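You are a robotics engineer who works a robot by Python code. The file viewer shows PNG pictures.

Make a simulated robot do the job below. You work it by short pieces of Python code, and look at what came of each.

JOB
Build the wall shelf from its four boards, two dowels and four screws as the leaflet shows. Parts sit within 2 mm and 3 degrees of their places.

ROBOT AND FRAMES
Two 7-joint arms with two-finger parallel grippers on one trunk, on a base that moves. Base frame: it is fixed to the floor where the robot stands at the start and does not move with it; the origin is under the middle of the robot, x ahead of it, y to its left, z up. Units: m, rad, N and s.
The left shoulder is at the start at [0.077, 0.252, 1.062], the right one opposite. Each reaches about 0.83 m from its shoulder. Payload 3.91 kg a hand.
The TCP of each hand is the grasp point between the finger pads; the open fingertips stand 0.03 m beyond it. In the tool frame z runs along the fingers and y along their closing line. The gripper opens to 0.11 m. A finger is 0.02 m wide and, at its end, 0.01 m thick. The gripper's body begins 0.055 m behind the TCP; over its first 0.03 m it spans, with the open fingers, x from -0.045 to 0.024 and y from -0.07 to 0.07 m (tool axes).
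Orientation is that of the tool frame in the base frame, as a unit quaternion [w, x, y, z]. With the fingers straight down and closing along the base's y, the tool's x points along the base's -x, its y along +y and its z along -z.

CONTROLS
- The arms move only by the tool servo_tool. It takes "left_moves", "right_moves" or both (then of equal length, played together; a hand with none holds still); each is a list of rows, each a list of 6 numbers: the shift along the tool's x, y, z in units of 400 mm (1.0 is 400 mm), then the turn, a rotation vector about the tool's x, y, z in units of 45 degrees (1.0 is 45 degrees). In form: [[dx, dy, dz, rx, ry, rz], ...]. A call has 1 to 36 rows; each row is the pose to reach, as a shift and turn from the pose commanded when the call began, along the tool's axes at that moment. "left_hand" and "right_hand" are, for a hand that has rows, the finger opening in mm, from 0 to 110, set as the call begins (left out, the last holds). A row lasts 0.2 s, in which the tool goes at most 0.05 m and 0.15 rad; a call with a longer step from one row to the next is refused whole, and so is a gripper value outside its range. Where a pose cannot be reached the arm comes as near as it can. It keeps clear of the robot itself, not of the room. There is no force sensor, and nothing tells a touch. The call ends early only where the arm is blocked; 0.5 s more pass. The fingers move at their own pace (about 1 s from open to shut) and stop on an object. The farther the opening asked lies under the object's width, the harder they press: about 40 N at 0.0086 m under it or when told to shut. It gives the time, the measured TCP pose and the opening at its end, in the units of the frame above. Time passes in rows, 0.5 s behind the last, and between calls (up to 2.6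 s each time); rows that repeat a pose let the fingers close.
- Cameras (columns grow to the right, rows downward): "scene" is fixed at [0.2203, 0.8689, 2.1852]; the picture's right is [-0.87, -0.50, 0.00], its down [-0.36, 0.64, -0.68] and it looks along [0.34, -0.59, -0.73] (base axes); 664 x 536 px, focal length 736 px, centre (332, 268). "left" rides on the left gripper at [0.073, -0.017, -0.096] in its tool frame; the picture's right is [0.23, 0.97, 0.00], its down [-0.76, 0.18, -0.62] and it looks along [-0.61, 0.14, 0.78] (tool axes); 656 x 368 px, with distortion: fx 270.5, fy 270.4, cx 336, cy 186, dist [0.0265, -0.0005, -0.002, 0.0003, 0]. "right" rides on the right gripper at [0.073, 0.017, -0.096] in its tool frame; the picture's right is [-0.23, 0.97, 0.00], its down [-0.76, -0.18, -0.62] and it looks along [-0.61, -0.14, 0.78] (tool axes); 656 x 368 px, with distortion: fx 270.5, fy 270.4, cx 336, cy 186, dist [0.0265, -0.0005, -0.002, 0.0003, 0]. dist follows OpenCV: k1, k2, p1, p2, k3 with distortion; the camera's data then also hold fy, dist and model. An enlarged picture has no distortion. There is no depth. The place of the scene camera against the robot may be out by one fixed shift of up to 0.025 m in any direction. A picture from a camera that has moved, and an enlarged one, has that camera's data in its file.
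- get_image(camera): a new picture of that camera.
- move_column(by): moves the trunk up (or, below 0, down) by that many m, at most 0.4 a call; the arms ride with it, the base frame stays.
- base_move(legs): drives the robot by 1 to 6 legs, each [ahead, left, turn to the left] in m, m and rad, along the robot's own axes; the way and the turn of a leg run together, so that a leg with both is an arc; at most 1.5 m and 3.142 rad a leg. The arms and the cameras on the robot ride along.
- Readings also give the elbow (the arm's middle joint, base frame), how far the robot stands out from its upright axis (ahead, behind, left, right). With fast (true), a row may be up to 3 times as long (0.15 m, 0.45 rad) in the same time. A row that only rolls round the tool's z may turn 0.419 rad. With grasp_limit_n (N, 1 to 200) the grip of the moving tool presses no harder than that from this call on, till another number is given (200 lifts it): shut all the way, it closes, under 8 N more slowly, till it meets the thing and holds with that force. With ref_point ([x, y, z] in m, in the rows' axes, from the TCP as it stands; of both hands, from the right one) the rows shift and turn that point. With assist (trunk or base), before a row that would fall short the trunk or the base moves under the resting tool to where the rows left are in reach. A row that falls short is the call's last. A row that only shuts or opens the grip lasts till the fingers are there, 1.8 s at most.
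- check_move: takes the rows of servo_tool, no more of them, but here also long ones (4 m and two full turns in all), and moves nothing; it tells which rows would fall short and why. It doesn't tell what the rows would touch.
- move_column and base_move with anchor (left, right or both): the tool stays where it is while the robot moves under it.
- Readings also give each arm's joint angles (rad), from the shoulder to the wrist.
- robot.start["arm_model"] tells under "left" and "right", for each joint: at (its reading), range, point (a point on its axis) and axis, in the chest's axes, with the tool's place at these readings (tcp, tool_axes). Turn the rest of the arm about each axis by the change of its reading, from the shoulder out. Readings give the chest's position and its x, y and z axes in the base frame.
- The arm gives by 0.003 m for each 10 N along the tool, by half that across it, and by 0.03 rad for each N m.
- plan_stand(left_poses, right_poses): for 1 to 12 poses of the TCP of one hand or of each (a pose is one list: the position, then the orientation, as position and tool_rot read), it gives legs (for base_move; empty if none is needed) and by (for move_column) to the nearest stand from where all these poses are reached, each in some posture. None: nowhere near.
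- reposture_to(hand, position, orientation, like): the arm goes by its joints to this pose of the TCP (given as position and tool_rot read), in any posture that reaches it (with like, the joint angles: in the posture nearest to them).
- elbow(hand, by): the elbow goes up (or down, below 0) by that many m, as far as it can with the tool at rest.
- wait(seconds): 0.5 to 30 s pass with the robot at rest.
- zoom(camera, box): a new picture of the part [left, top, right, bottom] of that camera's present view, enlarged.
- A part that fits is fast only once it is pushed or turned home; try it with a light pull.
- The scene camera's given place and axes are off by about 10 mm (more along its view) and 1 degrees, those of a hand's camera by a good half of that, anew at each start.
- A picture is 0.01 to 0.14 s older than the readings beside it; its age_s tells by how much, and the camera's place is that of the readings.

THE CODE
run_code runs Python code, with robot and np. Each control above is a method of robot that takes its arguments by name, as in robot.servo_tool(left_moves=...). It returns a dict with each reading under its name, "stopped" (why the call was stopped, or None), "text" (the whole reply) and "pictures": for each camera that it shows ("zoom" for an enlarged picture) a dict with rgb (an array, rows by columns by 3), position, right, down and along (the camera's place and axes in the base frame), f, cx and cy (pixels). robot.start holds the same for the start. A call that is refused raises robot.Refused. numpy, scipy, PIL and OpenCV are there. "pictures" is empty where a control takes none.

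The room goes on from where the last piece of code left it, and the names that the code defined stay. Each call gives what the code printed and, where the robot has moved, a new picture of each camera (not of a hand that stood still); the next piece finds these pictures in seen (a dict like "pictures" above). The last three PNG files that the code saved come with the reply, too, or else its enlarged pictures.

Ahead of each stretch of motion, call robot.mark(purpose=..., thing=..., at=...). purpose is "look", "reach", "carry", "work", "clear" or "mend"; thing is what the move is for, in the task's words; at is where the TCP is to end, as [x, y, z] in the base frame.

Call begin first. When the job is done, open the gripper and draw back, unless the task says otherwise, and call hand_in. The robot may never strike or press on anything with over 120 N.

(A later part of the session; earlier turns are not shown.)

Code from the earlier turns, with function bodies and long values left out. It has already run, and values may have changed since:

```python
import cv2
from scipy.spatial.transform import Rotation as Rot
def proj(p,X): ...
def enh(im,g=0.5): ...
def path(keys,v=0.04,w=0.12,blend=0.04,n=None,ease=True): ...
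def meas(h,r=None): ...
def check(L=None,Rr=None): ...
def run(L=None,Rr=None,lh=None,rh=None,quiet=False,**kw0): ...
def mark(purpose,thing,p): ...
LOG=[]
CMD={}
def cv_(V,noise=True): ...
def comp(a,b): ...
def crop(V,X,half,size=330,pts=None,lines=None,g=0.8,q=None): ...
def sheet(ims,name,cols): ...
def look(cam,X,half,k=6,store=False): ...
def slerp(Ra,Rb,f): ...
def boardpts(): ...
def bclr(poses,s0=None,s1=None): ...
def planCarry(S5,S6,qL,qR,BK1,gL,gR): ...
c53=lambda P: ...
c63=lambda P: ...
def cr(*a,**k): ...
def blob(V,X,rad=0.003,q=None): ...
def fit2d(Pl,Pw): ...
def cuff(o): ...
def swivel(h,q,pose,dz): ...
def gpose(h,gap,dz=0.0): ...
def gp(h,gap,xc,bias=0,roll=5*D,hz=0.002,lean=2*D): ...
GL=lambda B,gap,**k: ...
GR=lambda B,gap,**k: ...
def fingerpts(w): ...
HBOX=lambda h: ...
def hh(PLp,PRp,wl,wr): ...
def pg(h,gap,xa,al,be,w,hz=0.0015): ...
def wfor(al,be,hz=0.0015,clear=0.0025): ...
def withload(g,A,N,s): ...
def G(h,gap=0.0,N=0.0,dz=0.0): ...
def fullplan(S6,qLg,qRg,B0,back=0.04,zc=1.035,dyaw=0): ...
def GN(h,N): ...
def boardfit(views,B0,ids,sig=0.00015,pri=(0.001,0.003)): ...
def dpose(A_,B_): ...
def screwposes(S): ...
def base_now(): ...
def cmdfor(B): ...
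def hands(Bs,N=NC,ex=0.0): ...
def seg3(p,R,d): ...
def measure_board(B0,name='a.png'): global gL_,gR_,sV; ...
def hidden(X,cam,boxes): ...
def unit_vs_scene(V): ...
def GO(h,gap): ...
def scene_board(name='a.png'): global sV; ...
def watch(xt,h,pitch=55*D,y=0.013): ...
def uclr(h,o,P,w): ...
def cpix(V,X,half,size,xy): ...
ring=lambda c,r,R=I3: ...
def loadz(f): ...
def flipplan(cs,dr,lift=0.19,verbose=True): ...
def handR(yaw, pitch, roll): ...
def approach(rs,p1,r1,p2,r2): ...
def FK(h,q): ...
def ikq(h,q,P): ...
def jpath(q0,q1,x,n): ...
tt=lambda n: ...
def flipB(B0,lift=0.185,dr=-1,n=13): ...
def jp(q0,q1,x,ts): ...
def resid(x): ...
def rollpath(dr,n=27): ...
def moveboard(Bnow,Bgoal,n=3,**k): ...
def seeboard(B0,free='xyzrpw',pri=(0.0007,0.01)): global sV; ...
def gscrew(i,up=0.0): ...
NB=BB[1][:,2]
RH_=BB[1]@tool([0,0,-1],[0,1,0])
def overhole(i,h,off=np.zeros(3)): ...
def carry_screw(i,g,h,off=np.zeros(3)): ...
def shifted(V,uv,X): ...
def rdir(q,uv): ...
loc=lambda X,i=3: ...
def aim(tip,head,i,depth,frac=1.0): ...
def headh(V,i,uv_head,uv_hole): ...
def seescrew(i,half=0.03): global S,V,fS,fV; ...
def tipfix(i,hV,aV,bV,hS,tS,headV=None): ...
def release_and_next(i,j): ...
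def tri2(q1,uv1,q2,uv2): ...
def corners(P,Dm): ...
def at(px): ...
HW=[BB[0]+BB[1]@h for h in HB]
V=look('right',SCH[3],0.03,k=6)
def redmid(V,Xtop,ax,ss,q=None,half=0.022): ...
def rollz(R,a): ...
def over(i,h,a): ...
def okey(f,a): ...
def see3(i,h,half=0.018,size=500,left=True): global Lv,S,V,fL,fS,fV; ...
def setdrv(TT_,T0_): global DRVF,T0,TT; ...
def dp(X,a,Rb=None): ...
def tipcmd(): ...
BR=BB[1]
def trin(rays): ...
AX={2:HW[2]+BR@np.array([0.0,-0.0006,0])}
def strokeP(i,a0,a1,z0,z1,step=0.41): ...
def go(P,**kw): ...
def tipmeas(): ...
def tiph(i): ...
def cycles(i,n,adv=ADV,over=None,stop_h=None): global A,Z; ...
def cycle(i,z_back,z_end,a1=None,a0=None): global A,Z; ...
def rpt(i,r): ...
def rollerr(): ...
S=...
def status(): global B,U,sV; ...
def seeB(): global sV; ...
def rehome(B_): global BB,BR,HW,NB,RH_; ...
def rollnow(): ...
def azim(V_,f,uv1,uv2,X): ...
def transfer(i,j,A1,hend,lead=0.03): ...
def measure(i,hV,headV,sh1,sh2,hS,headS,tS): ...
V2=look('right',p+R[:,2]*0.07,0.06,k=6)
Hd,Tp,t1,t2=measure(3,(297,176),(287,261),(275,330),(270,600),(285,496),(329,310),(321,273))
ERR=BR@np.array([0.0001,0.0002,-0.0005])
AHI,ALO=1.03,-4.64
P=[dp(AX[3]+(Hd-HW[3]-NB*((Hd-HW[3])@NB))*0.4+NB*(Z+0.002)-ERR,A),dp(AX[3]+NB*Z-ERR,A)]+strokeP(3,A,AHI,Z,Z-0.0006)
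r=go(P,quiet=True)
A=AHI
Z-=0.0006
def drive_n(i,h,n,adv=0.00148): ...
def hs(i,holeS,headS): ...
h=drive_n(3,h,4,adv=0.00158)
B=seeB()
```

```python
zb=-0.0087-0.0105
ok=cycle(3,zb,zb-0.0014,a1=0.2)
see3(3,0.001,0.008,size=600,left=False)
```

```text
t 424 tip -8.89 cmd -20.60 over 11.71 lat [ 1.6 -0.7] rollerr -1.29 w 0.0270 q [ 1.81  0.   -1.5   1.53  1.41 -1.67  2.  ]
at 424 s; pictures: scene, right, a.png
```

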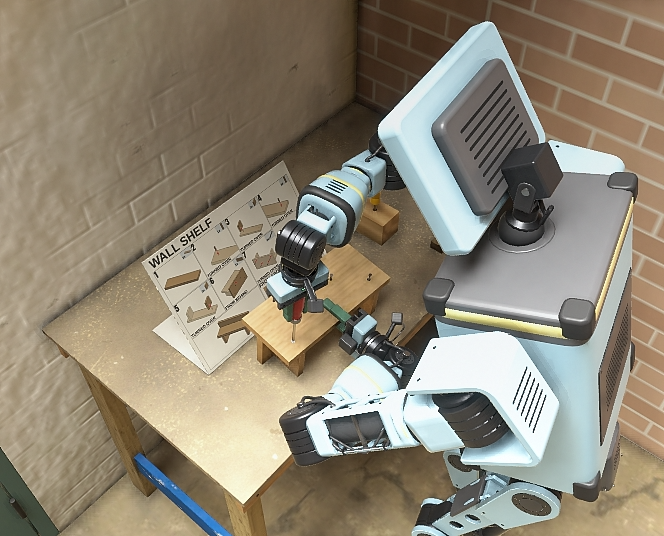

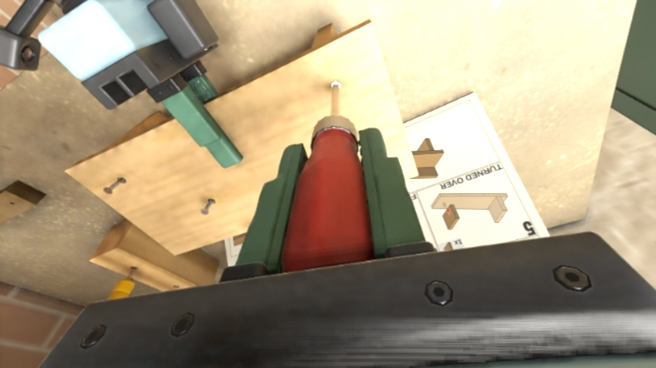

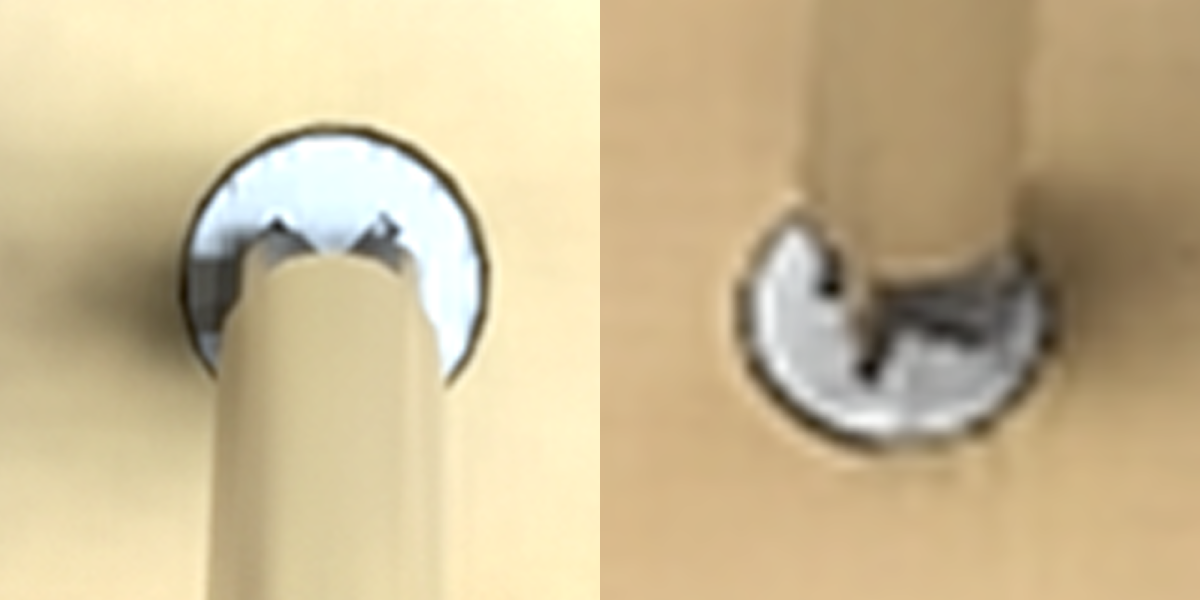

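```python
def nudge(i,da,dz=0.0002):
    global A,Z
    a0=cr(S,HW[i],0.007,size=400)
    r=go(strokeP(i,A,A+da,Z,Z-dz),quiet=True); A+=da; Z-=dz; rpt(i,r)
    see3(i,0.001,0.008,size=600,left=False)
    sheet([a0,cr(S,HW[i],0.007,size=400),cr(V,HW[i],0.007,size=400)],'a.png',3)
    seeB()
nudge(3,0.25)
```

```text
t 424 tip -9.09 cmd -20.80 over 11.71 lat [ 1.2 -1.3] rollerr -0.70 w 0.0270 q [ 1.81  0.   -1.5   1.53  1.41 -1.67  2.26]
board moved mm [-0.04 -0.02 -0.  ] deg [ 0.    0.01 -0.07]
at 424 s; pictures: scene, right, a.png
```

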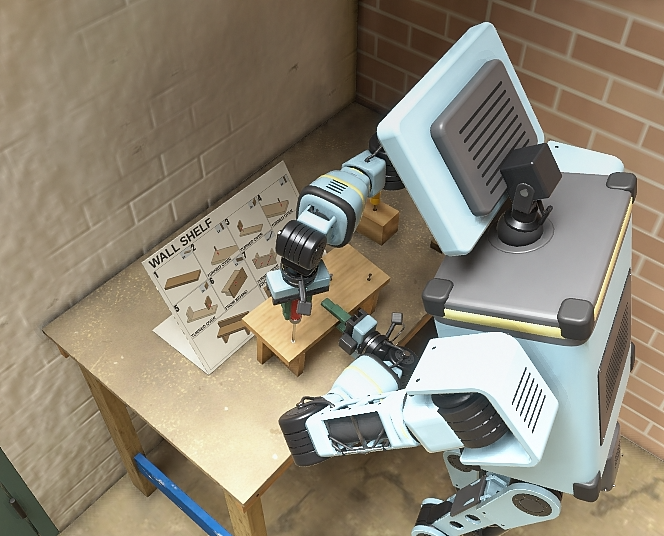

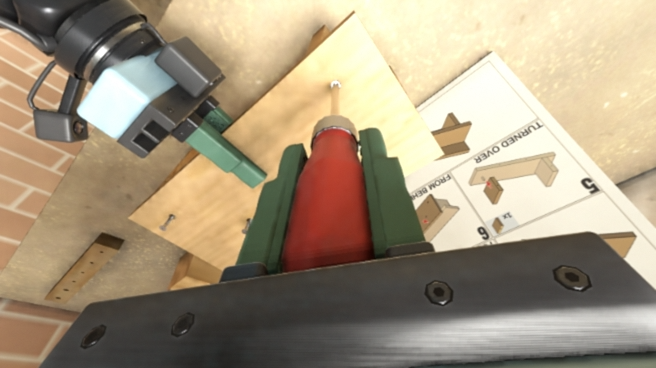

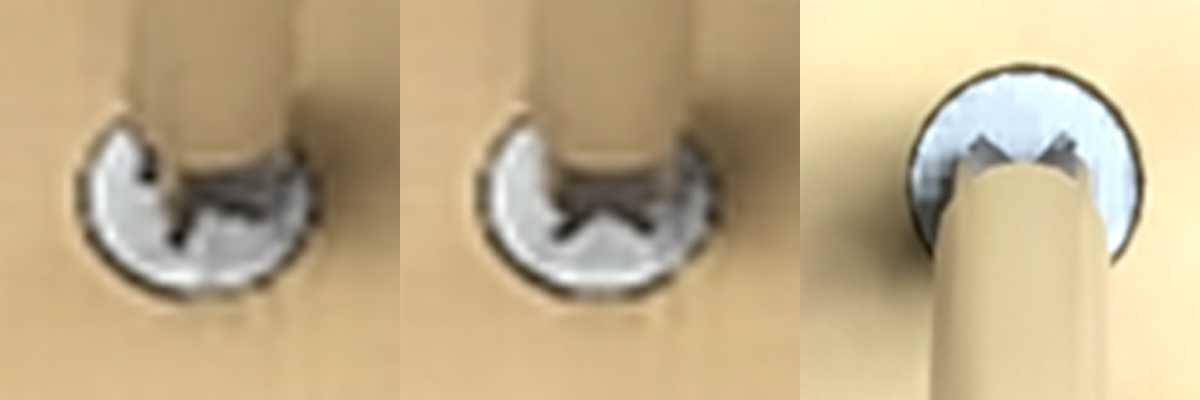

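```python
nudge(3,0.3)
```

```text
t 425 tip -9.50 cmd -21.00 over 11.50 lat [ 0.5 -2.1] rollerr -0.95 w 0.0271 q [ 1.79  0.   -1.48  1.54  1.39 -1.69  2.56]
board moved mm [-0.05 -0.   -0.  ] deg [ 0.    0.01 -0.08]
at 425 s; pictures: scene, right, a.png
```

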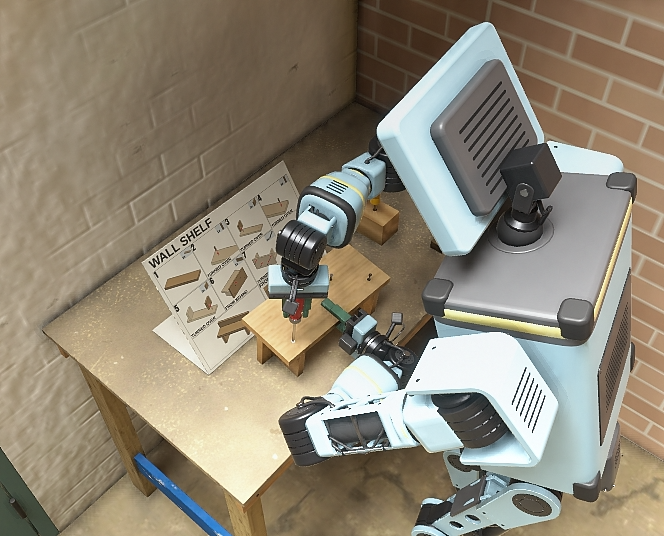

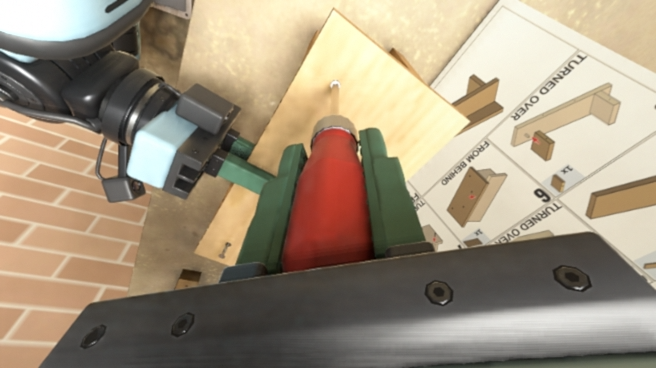

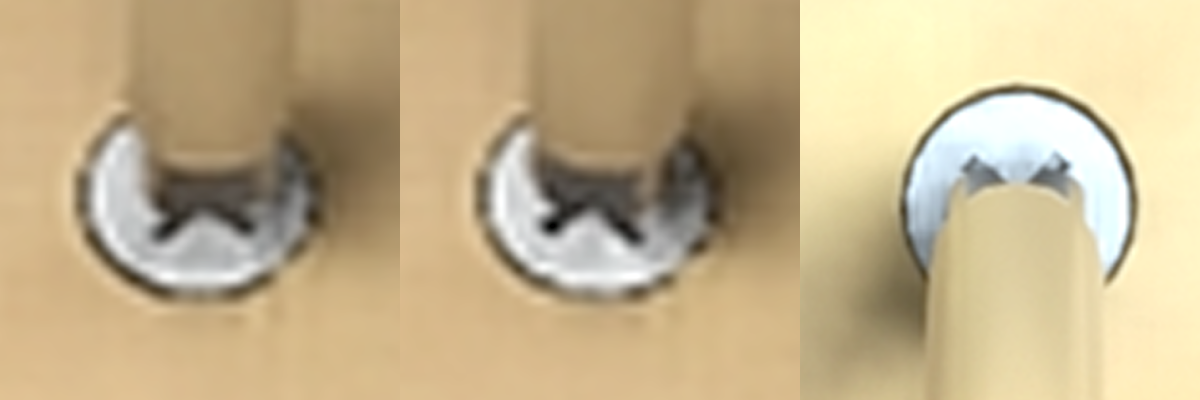

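```python
nudge(3,0.3)
```

```text
t 426 tip -8.67 cmd -21.20 over 12.53 lat [ 0.9 -3.2] rollerr -0.78 w 0.0271 q [ 1.78  0.   -1.47  1.54  1.38 -1.69  2.86]
board moved mm [-0.05  0.01  0.  ] deg [ 0.    0.01 -0.09]
at 426 s; pictures: scene, right, a.png
```

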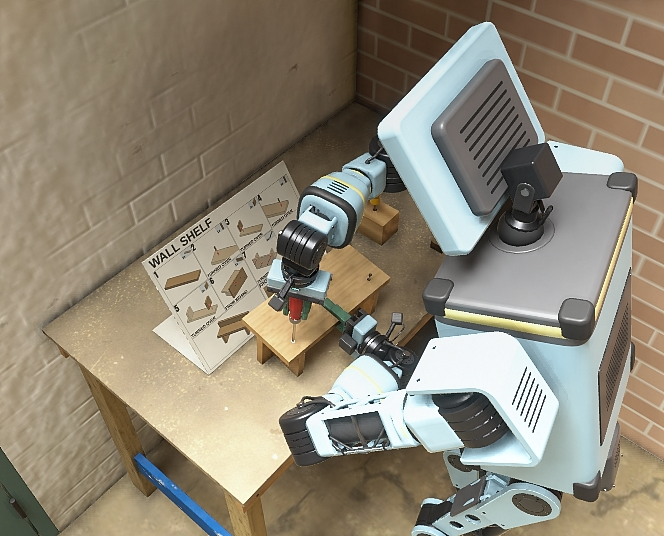

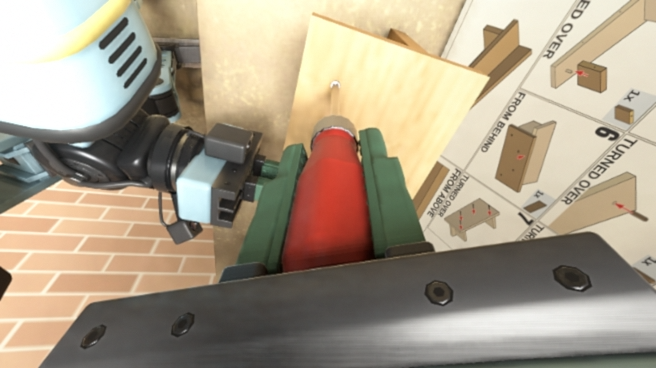

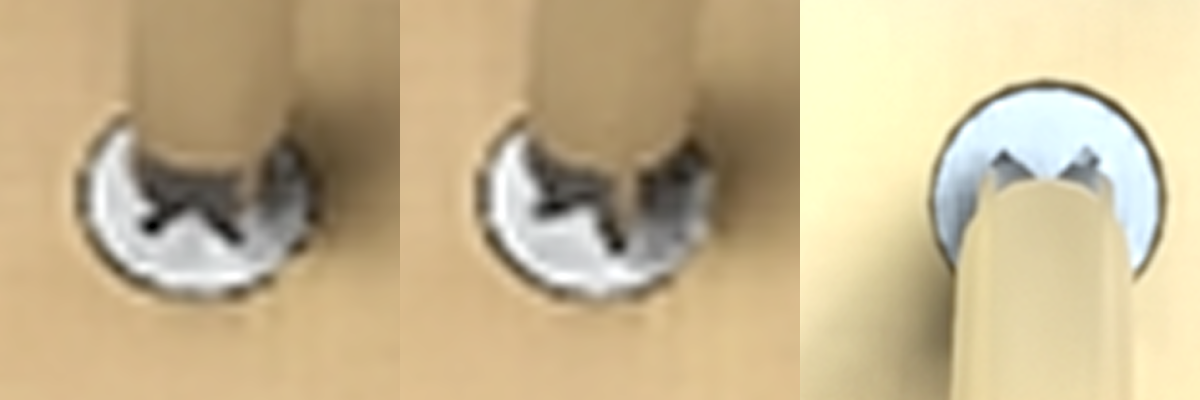

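```python
def ringfit(Vx,X,rmin=0.0030,rmax=0.0050,n=120,q=None):
    """polar profile about X in the board's plane: radius of the head's edge (bright->dark) and of the countersink's rim (dark->wood)"""
    q=q or cv_(Vx); g=Vx['rgb'].astype(np.float32)
    th=np.linspace(0,2*np.pi,n,endpoint=False); rs=np.linspace(rmin,rmax,81)
    Pn=X+rs[None,:,None]*(np.cos(th)[:,None,None]*BR[:,0]+np.sin(th)[:,None,None]*BR[:,1])
    uv=proj(q,Pn.reshape(-1,3)).astype(np.float32).reshape(n,81,2)
    return cv2.remap(g,uv[...,0],uv[...,1],cv2.INTER_CUBIC)
def topview(Vx,X,half=0.006,size=480,q=None):
    q=q or cv_(Vx); t=np.linspace(-half,half,size); xx,yy=np.meshgrid(t,t)
    Pn=X-xx[...,None]*BR[:,0]+yy[...,None]*BR[:,1]
    uv=proj(q,Pn.reshape(-1,3)).astype(np.float32).reshape(size,size,2)
    return cv2.remap(Vx['rgb'],uv[...,0],uv[...,1],cv2.INTER_CUBIC)
B=seeB(); rehome(B)
S_2=look('scene',HW[2],0.02,k=6)
sheet([topview(V,HW[3],0.007),topview(S,HW[3],0.007),topview(S_2,HW[2],0.007)],'a.png',3)
for Vx in (V,S,S_2):
    d=cv_(Vx)['position']-HW[3]; d=BR.T@d; print(d/d[2])
print(type(LOG),type(LOG[-1]),list(LOG[-1])[:5] if isinstance(LOG[-1],dict) else '')
```

```text
board moved mm [-0.05  0.01  0.  ] deg [ 0.    0.01 -0.09]
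[0.302  0.0867 1.    ]
[0.4528 0.4098 1.    ]
[0.4528 0.4098 1.    ]
<class 'list'> <class 'dict'> ['stopped', 'text', 'clock', 'left_position', 'left_tool_rot']
at 426 s; pictures: a.png
```

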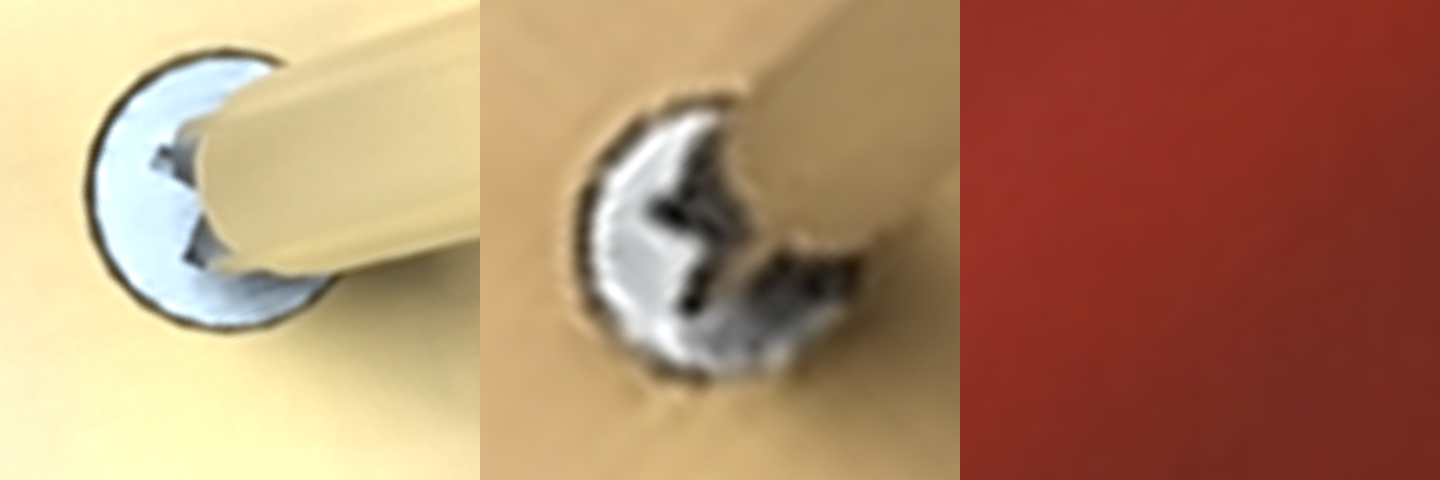

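```python
a0=cr(S,HW[3],0.007,size=400)
ok=cycle(3,Z+0.0005,Z+0.0003,a0=-1.0,a1=-0.18)
see3(3,0.001,0.008,size=600,left=False)
sheet([a0,cr(S,HW[3],0.007,size=400),cr(V,HW[3],0.007,size=400)],'a.png',3)
B=seeB()
```

```text
t 428 tip -9.00 cmd -20.90 over 11.90 lat [ 1.1 -0.6] rollerr -1.85 w 0.0270 q [ 1.84 -0.   -1.53  1.53  1.44 -1.64  1.62]
board moved mm [0.02 0.05 0.01] deg [ 0.    0.   -0.03]
at 427 s; pictures: scene, right, a.png
```

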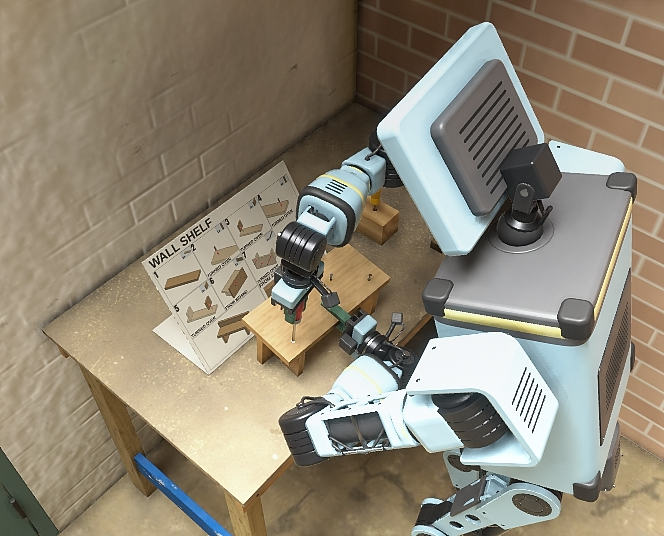

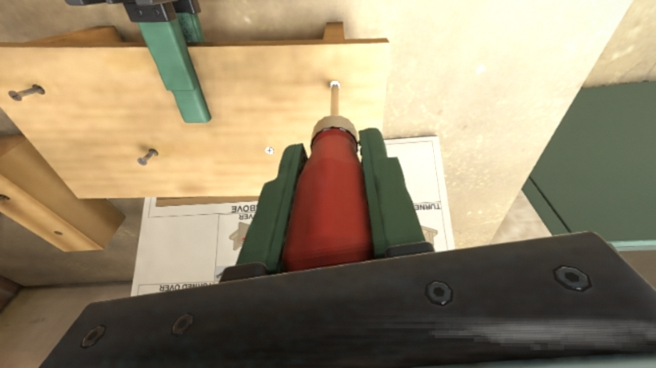

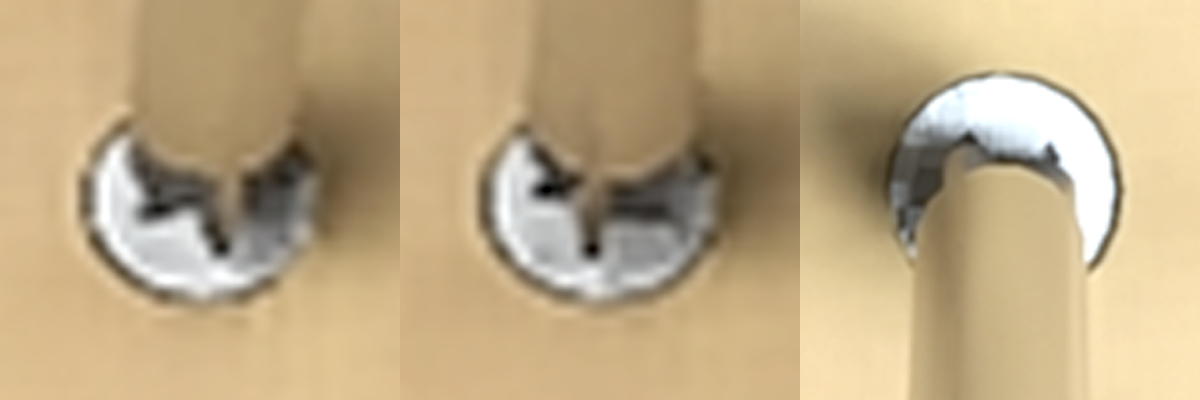

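```python
nudge(3,0.16,dz=0.0003)
```

```text
t 428 tip -8.95 cmd -21.20 over 12.25 lat [ 1.5 -0.5] rollerr -1.92 w 0.0270 q [ 1.83 -0.   -1.52  1.53  1.43 -1.65  1.78]
board moved mm [-0.02  0.17  0.02] deg [ 0.    0.01 -0.1 ]
at 428 s; pictures: scene, right, a.png
```

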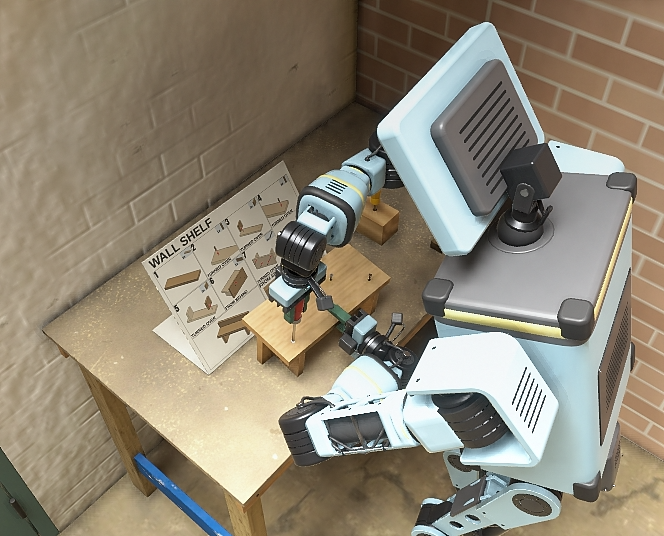

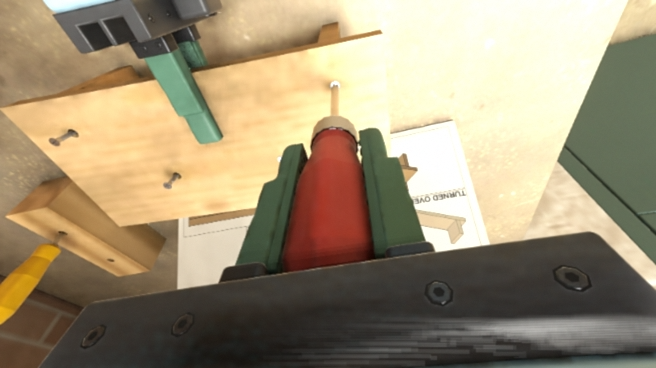

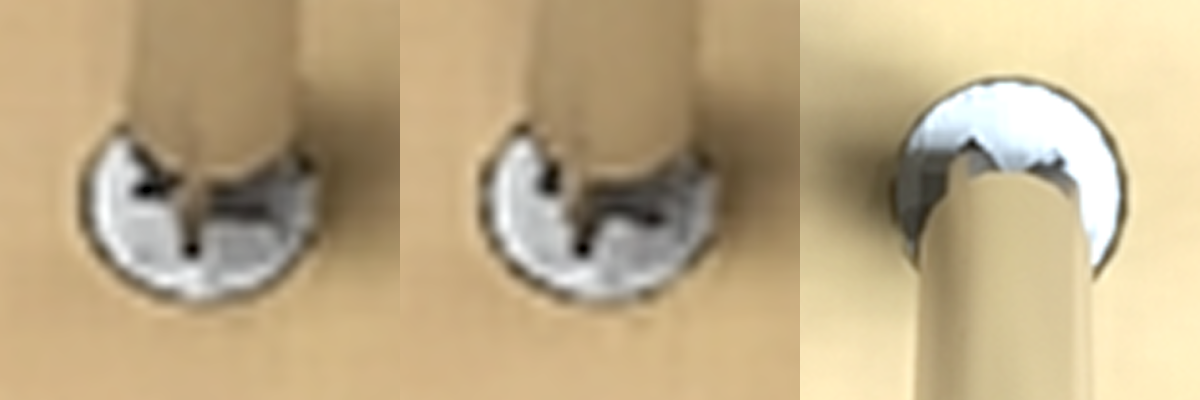

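```python
B=seeB(); rehome(B)
Vr=look('right',HW[2],0.02,k=6); Ss=look('scene',HW[2],0.02,k=6); Ll=look('left',HW[2],0.02,k=6)
ims=[topview(Vr,HW[2],0.008,400),topview(Ss,HW[2],0.008,400),topview(V2,HW[2]+BR@np.array([0,0.0003,0]),0.008,400),cr(Ll,HW[2],0.008,size=400),topview(V,HW[3],0.008,400),topview(S,HW[3],0.008,400)]
sheet(ims,'a.png',4)
for Vx in (Vr,Ss,V2):
    d=cv_(Vx)['position']-HW[2]; d=BR.T@d; print(d/d[2])
```

```text
board moved mm [-0.02  0.17  0.02] deg [ 0.    0.01 -0.1 ]
[0.3523 0.5901 1.    ]
[0.4999 0.4549 1.    ]
[0.1041 0.4783 1.    ]
at 428 s; pictures: a.png
```

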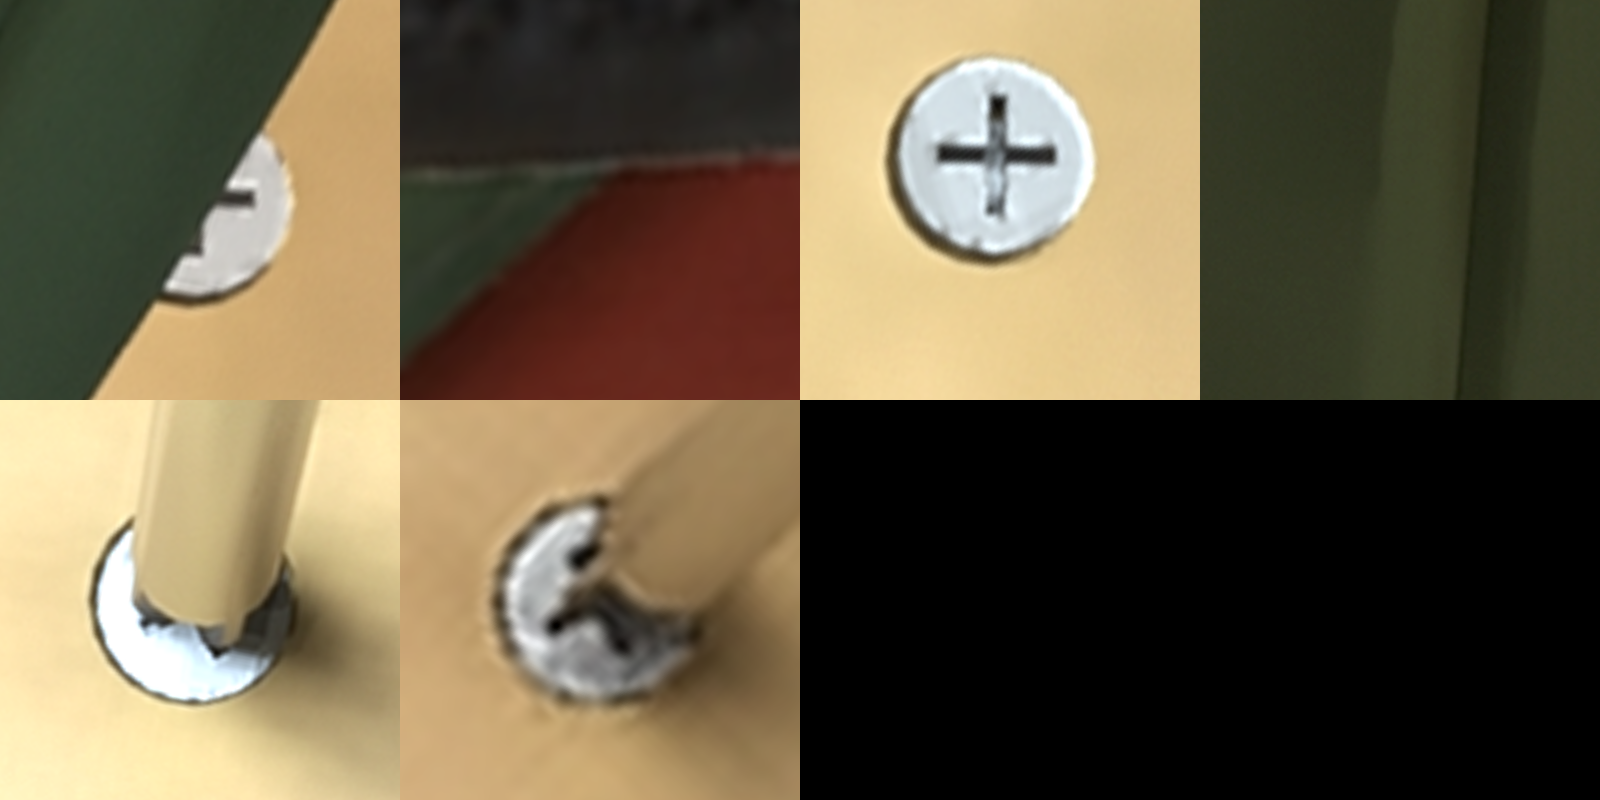

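```python
def tip_in_tool(uv,f,zt):
    p,R=meas('right')[:2]; o,d=rdir(cv_(V),f(uv)); o=R.T@(o-p); d=R.T@d; X=o+d*(zt-0.0027-o[2])/d[2]; return np.r_[X[:2],zt]
_,fq=crop(V,HW[3],0.007,size=400)
t=tip_in_tool((210,190),fq,0.1355); print(t*1e3)
setdrv(np.array([t[0],0.0007,0.1355]),np.array([0.0012,0.0001,0.0]))
A=rollnow(); print(A, BR.T@(tipcmd()-HW[3])*1e3)
def transfer(i,j,A1,hend,hclear,v=0.024):
    t0=tipcmd(); A0=A; z0=(t0-HW[i])@NB; base=t0-NB*z0; end=HW[j]-ERR
    K=[base+NB*(-0.002),base+NB*0.008,(base*0.75+end*0.25)+NB*hclear,(base*0.15+end*0.85)+NB*hclear,end+NB*(hend+0.003),end+NB*hend]
    pts_=[p for p,_ in path([(k,np.eye(3)) for k in K],v=v,blend=0.008)]
    n=len(pts_); out=[(K[0],A0)]
    for k,p in enumerate(pts_):
        f=np.clip(k/(n-2),0,1); out.append((p,A0+(A1-A0)*f))
    R0=comp(CMD['right'],DRVF)[1]@Rot.from_rotvec([0,0,-A0]).as_matrix()
    return [dp(p,a,slerp(R0,RH_,min(1,k/3))) for k,(p,a) in enumerate(out)],out
ERR=BR@np.array([0.0006,0.0,-0.0005])
A2=np.radians(1+19)
PR,outs=transfer(3,2,A2,0.0025,0.014)
for p_,a_ in outs: print((BR.T@(p_-HW[2])*1e3).round(1),round(a_,2))
print(check(None,PR)[:100])
```

```text
[  0.9859  -0.3711 135.5   ]
-0.021740829151494 [  0.0362   0.6182 -14.8876]
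[64.  59.6 -2. ] -0.02
[64.  59.6  3.2] -0.02
[56.4 52.5 10.9] 0.05
[41.4 38.7 14.2] 0.13
[26.  24.6 14.3] 0.2
[10.8 10.5 14.2] 0.27
[1.  1.5 7. ] 0.35
[-0.6 -0.   3. ] 0.35
every row is in reach
at 428 s; pictures: scene
```

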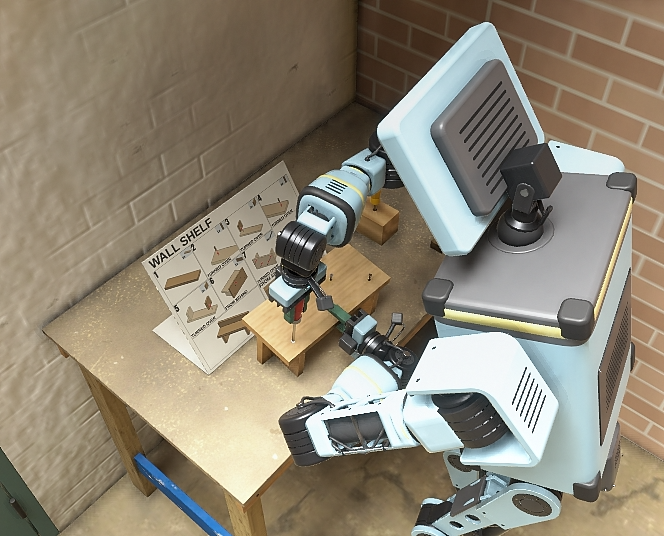

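```python
mark('carry','screwdriver',PR[-1][0])
r=run(None,PR); A=A2
B=seeB(); rehome(B)
see3(2,0.002,0.010,size=600,left=False)
S3=look('scene',HW[3],0.02,k=6)
sheet([topview(S3,HW[3],0.007,400)],'b.png',1)
```

```text
right T [0.7643 0.1666 1.0542] err mm [ 0.3 -2.  -1.6] deg [ 0.08 -0.2   0.11] w 0.0264 q [1.834, 0.215, -1.485, 1.623, 1.44, -1.674, 2.053] elb [ 0.734 -0.139  1.219]
board moved mm [ 0.09 -0.7  -0.08] deg [-0.   -0.02  0.19]
at 430 s; pictures: scene, right, a.png, b.png
```

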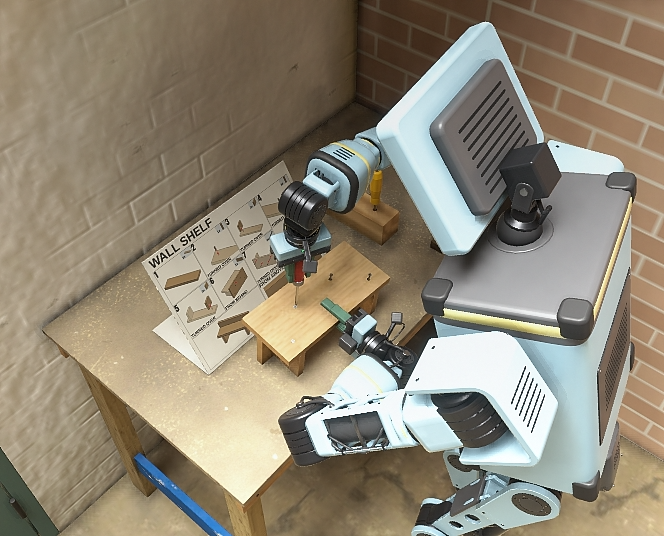

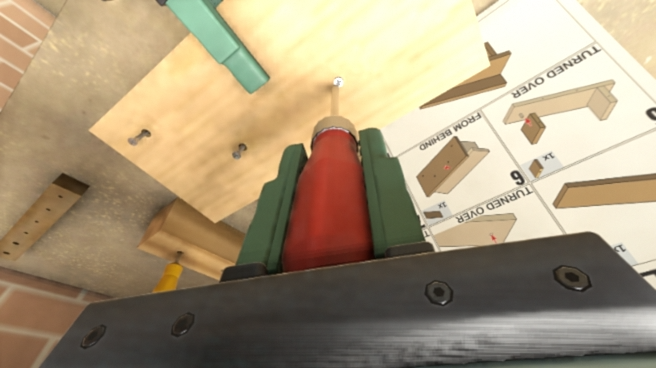

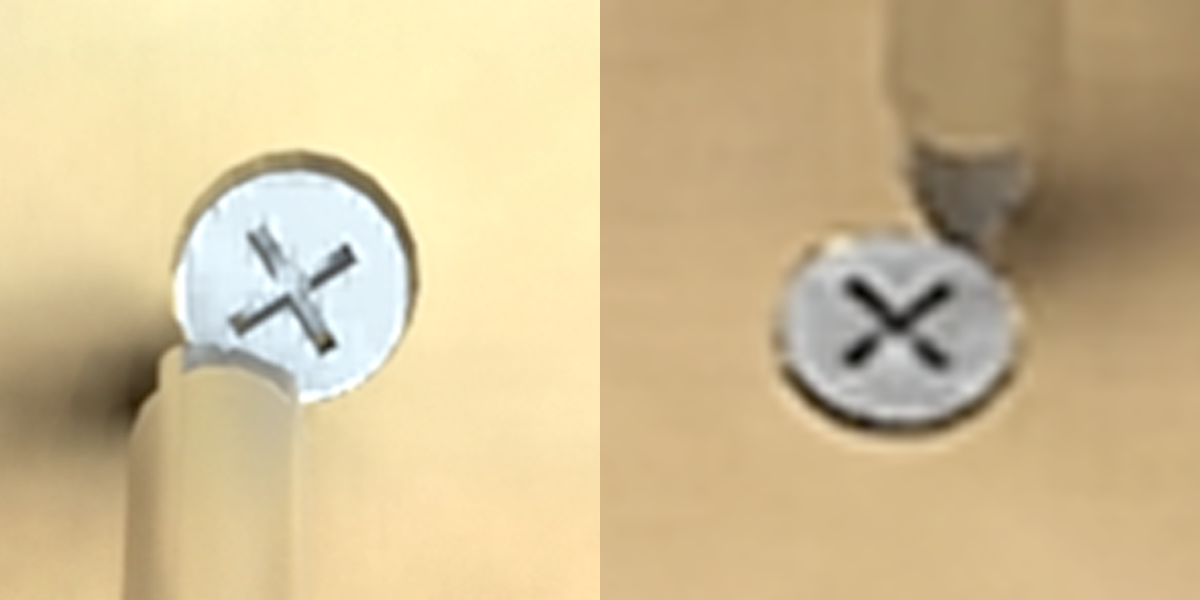

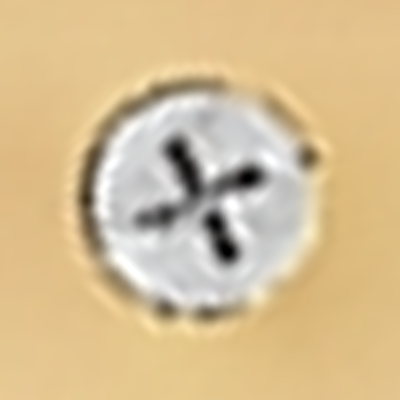

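```python
Hd,Tp,t1,t2=measure(2,(296,276),(293,285),(213,420),(209,600),(300,333),(298,323),(368,255))
Hd=HW[2]+BR@np.array([-0.0002,-0.0002,0.0])
ERR=Tp-tipcmd(); print(BR.T@ERR*1e3)
```

```text
head [-0.19 -0.21  0.13] 0.13
tip [-3.62 -0.49  0.47] vs head [-3.42 -0.27  0.34] cond 0.13 hand px [214. 354.]
tip in tool: by readings [  0.3   -0.27 136.43] by hand camera [  0.46  -0.36 136.53]
[-2.881  -1.006  -2.5875]
at 430 s; pictures: none, as the robot has not moved
```

```python
setdrv(np.array([0.0006,0.0001,0.1362]),np.array([0.0011,0.0,0.0]))
ERR=Tp-tipcmd()+BR@np.array([0.0004,0,0])
mark('work','screw',dp(Hd-NB*0.003,A)[0])
r=run(None,[dp(Hd+NB*0.002-ERR,A),dp(Hd+NB*0.0005-ERR,A),dp(Hd-NB*0.004-ERR,A)])
see3(2,0.001,0.010,size=600,left=False)
```

```text
right T [0.765  0.169  1.0498] err mm [ 0.5 -1.9 -1.6] deg [-0.6  -0.06 -0.14] w 0.0264 q [1.827, 0.202, -1.491, 1.607, 1.435, -1.67, 2.047] elb [ 0.733 -0.135  1.217]
at 431 s; pictures: scene, right, a.png
```

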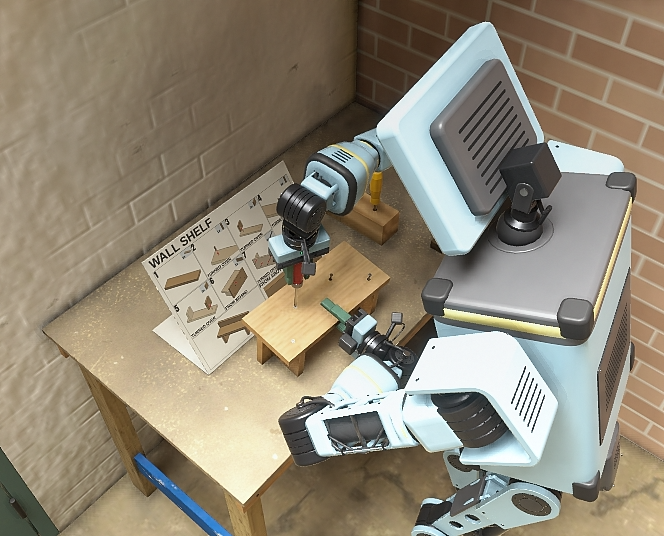

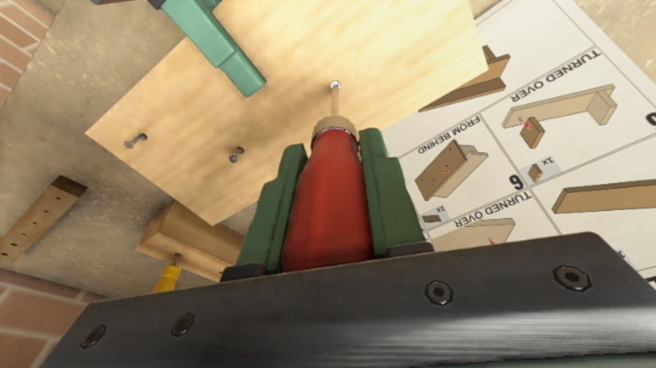

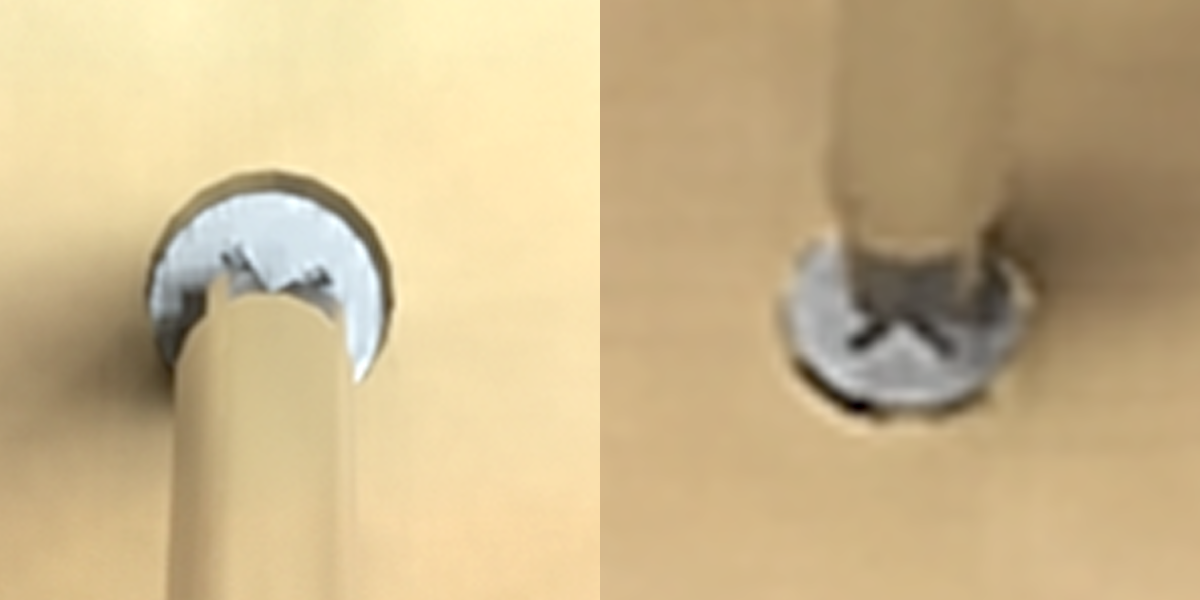

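```python
ERR=BR@np.array([0.0003,-0.0003,-0.0005]); AX[2]=Hd.copy()
print(tiph(2)*1e3)
Z=-0.003-0.0115
a0=cr(S,HW[2],0.007,size=400)
P=[dp(AX[2]+BR[:,0]*0.001+NB*(Z+0.006)-ERR,A),dp(AX[2]+NB*Z-ERR,A)]+strokeP(2,A,A+0.4,Z,Z-0.0002)
r=go(P,quiet=True); A+=0.4; Z-=0.0002; rpt(2,r)
see3(2,0.001,0.008,size=600,left=False)
sheet([a0,cr(S,HW[2],0.007,size=400),cr(V,HW[2],0.007,size=400)],'a.png',3)
B=seeB()
```

```text
-3.721822419162689
t 432 tip -3.42 cmd -14.70 over 11.28 lat [ 0.7 -0.2] rollerr -1.65 w 0.0270 q [ 1.81  0.22 -1.48  1.63  1.42 -1.67  2.42]
board moved mm [0.04 0.31 0.04] deg [-0. -0.  0.]
at 433 s; pictures: scene, right, a.png
```

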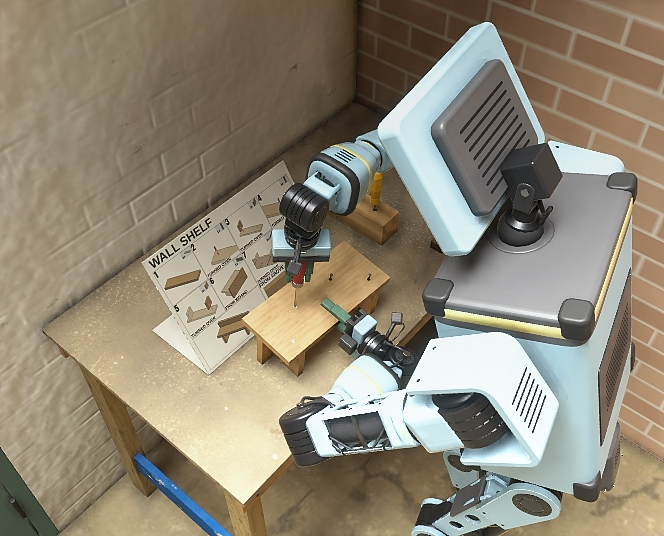

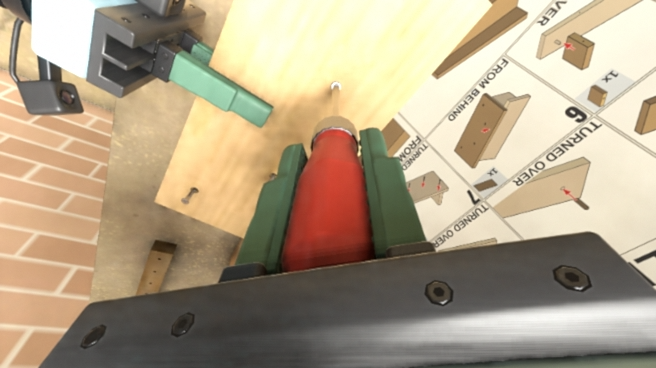

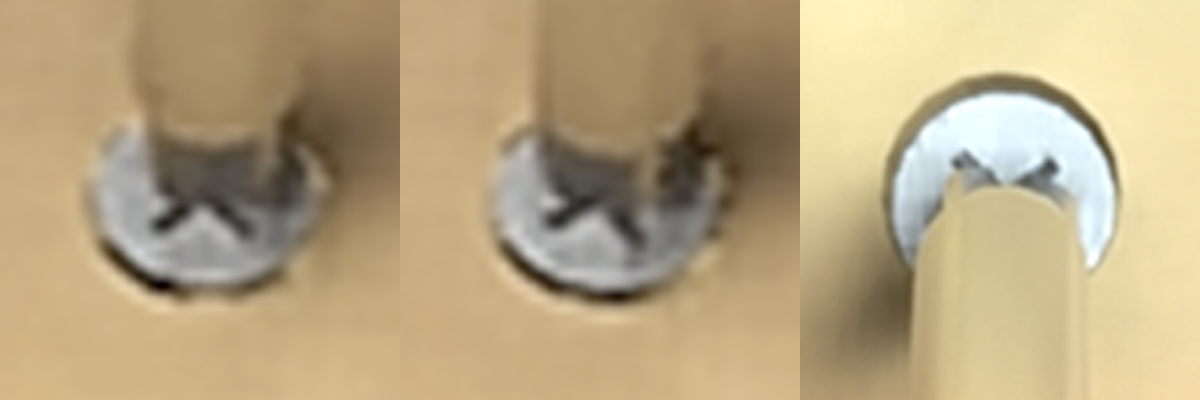

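```python
nudge(2,0.3,dz=0.0005)
```

```text
t 433 tip -2.59 cmd -15.20 over 12.61 lat [ 1.6 -0.1] rollerr -0.54 w 0.0280 q [ 1.79  0.22 -1.45  1.63  1.4  -1.69  2.74]
board moved mm [0.03 0.33 0.04] deg [ 0.  0. -0.]
at 433 s; pictures: scene, right, a.png
```

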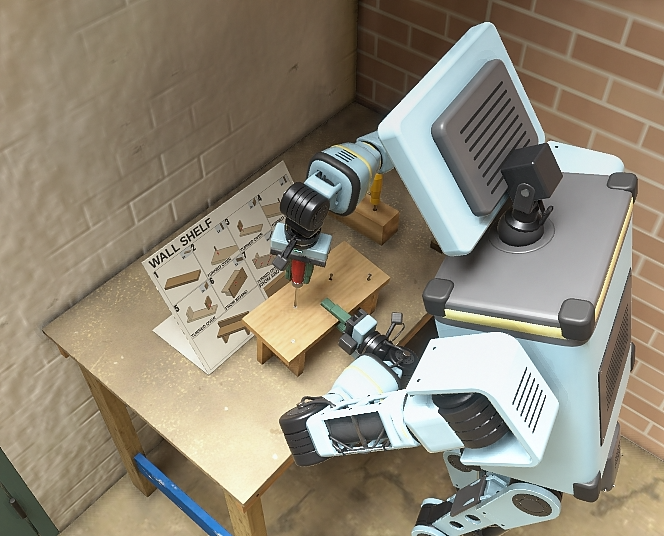

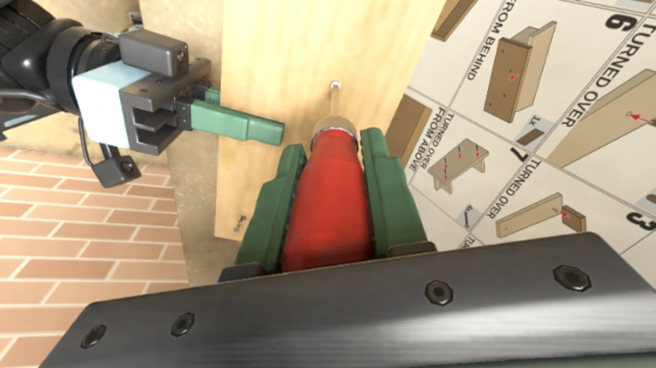

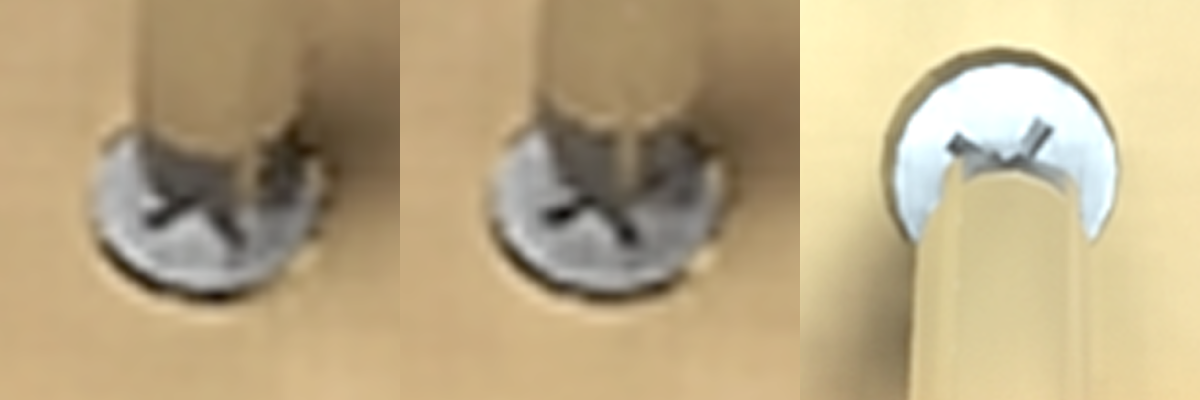

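```python
rehome(B)
ims=[]
for i in (1,0):
    Sx=look('scene',HW[i]+NB*0.019,0.02,k=6); t=topview(Sx,HW[i]+NB*0.0193,0.007,400); ims.append(enh(t,0.7))
sheet(ims,'a.png',2)
```

```text
at 433 s; pictures: a.png
```

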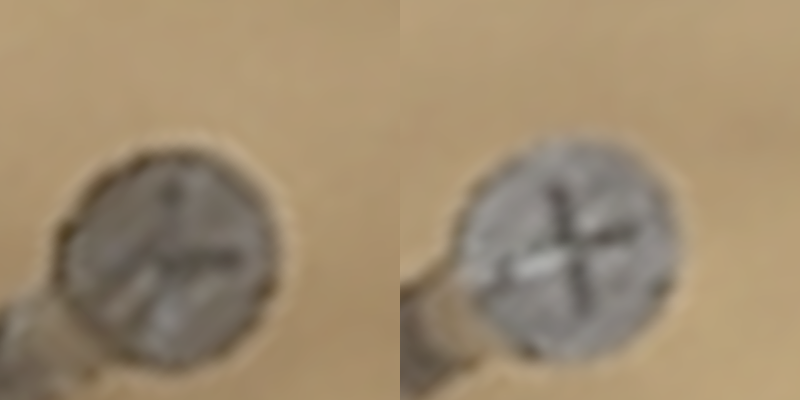

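```python
def transfer(i,j,A1,Xend,hclear,v=0.024):
    t0=tipcmd(); A0=A; z0=(t0-HW[i])@NB; base=t0-NB*z0; he=(Xend-HW[j])@NB; end=Xend-NB*he
    K=[base+NB*(-0.002),base+NB*0.012,(base*0.75+end*0.25)+NB*hclear,(base*0.15+end*0.85)+NB*hclear,end+NB*(he+0.004),end+NB*he]
    pts_=[p for p,_ in path([(k,np.eye(3)) for k in K],v=v,blend=0.008)]
    n=len(pts_); out=[(K[0],A0)]
    for k,p in enumerate(pts_):
        f=np.clip(k/(n-2),0,1); out.append((p,A0+(A1-A0)*f))
    R0=comp(CMD['right'],DRVF)[1]@Rot.from_rotvec([0,0,-A0]).as_matrix()
    return [dp(p,a,slerp(R0,RH_,min(1,k/3))) for k,(p,a) in enumerate(out)],out
A=rollnow(); A1=np.radians(1+20-90)
Hg=HW[1]+BR@np.array([0.0006,0.0016,0.0192])
ERR=BR@np.array([-0.0018,-0.0003,-0.0015])
PR,outs=transfer(2,1,A1,Hg+NB*0.003-ERR,0.034)
for p_,a_ in outs: print((BR.T@(p_-HW[1])*1e3).round(1),round(a_,2))
ck=check(None,PR); print(ck[:100])
if ck.startswith('every') and max(abs(np.diff([a for _,a in outs])))<0.44:
    mark('carry','screwdriver',PR[-1][0])
    r=run(None,PR,fast=True); A=A1
    B=seeB(); rehome(B)
    see3(1,0.016,0.016,size=600,left=False)
```

```text
[109.5  -0.2  -2. ] 1.05
[109.5  -0.2   3.6] 1.05
[103.   -0.1  17.3] 0.67
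[85.7  0.3 31.4] 0.3
[64.3  0.7 34. ] -0.08
[41.9  1.1 34. ] -0.45
[19.6  1.6 33.7] -0.83
[ 4.4  1.9 27.9] -1.2
[ 2.4  1.9 23.7] -1.2
every row is in reach
right T [0.7495 0.0623 1.0758] err mm [-2.2 -1.6 -1. ] deg [ 0.03 -0.24 -0.07] w 0.0267 q [1.864, 0.524, -1.447, 1.958, 1.506, -1.71, 0.524] elb [ 0.729 -0.24   1.225]
board moved mm [-0.08 -0.29 -0.04] deg [-0. -0.  0.]
at 435 s; pictures: scene, right, a.png
```

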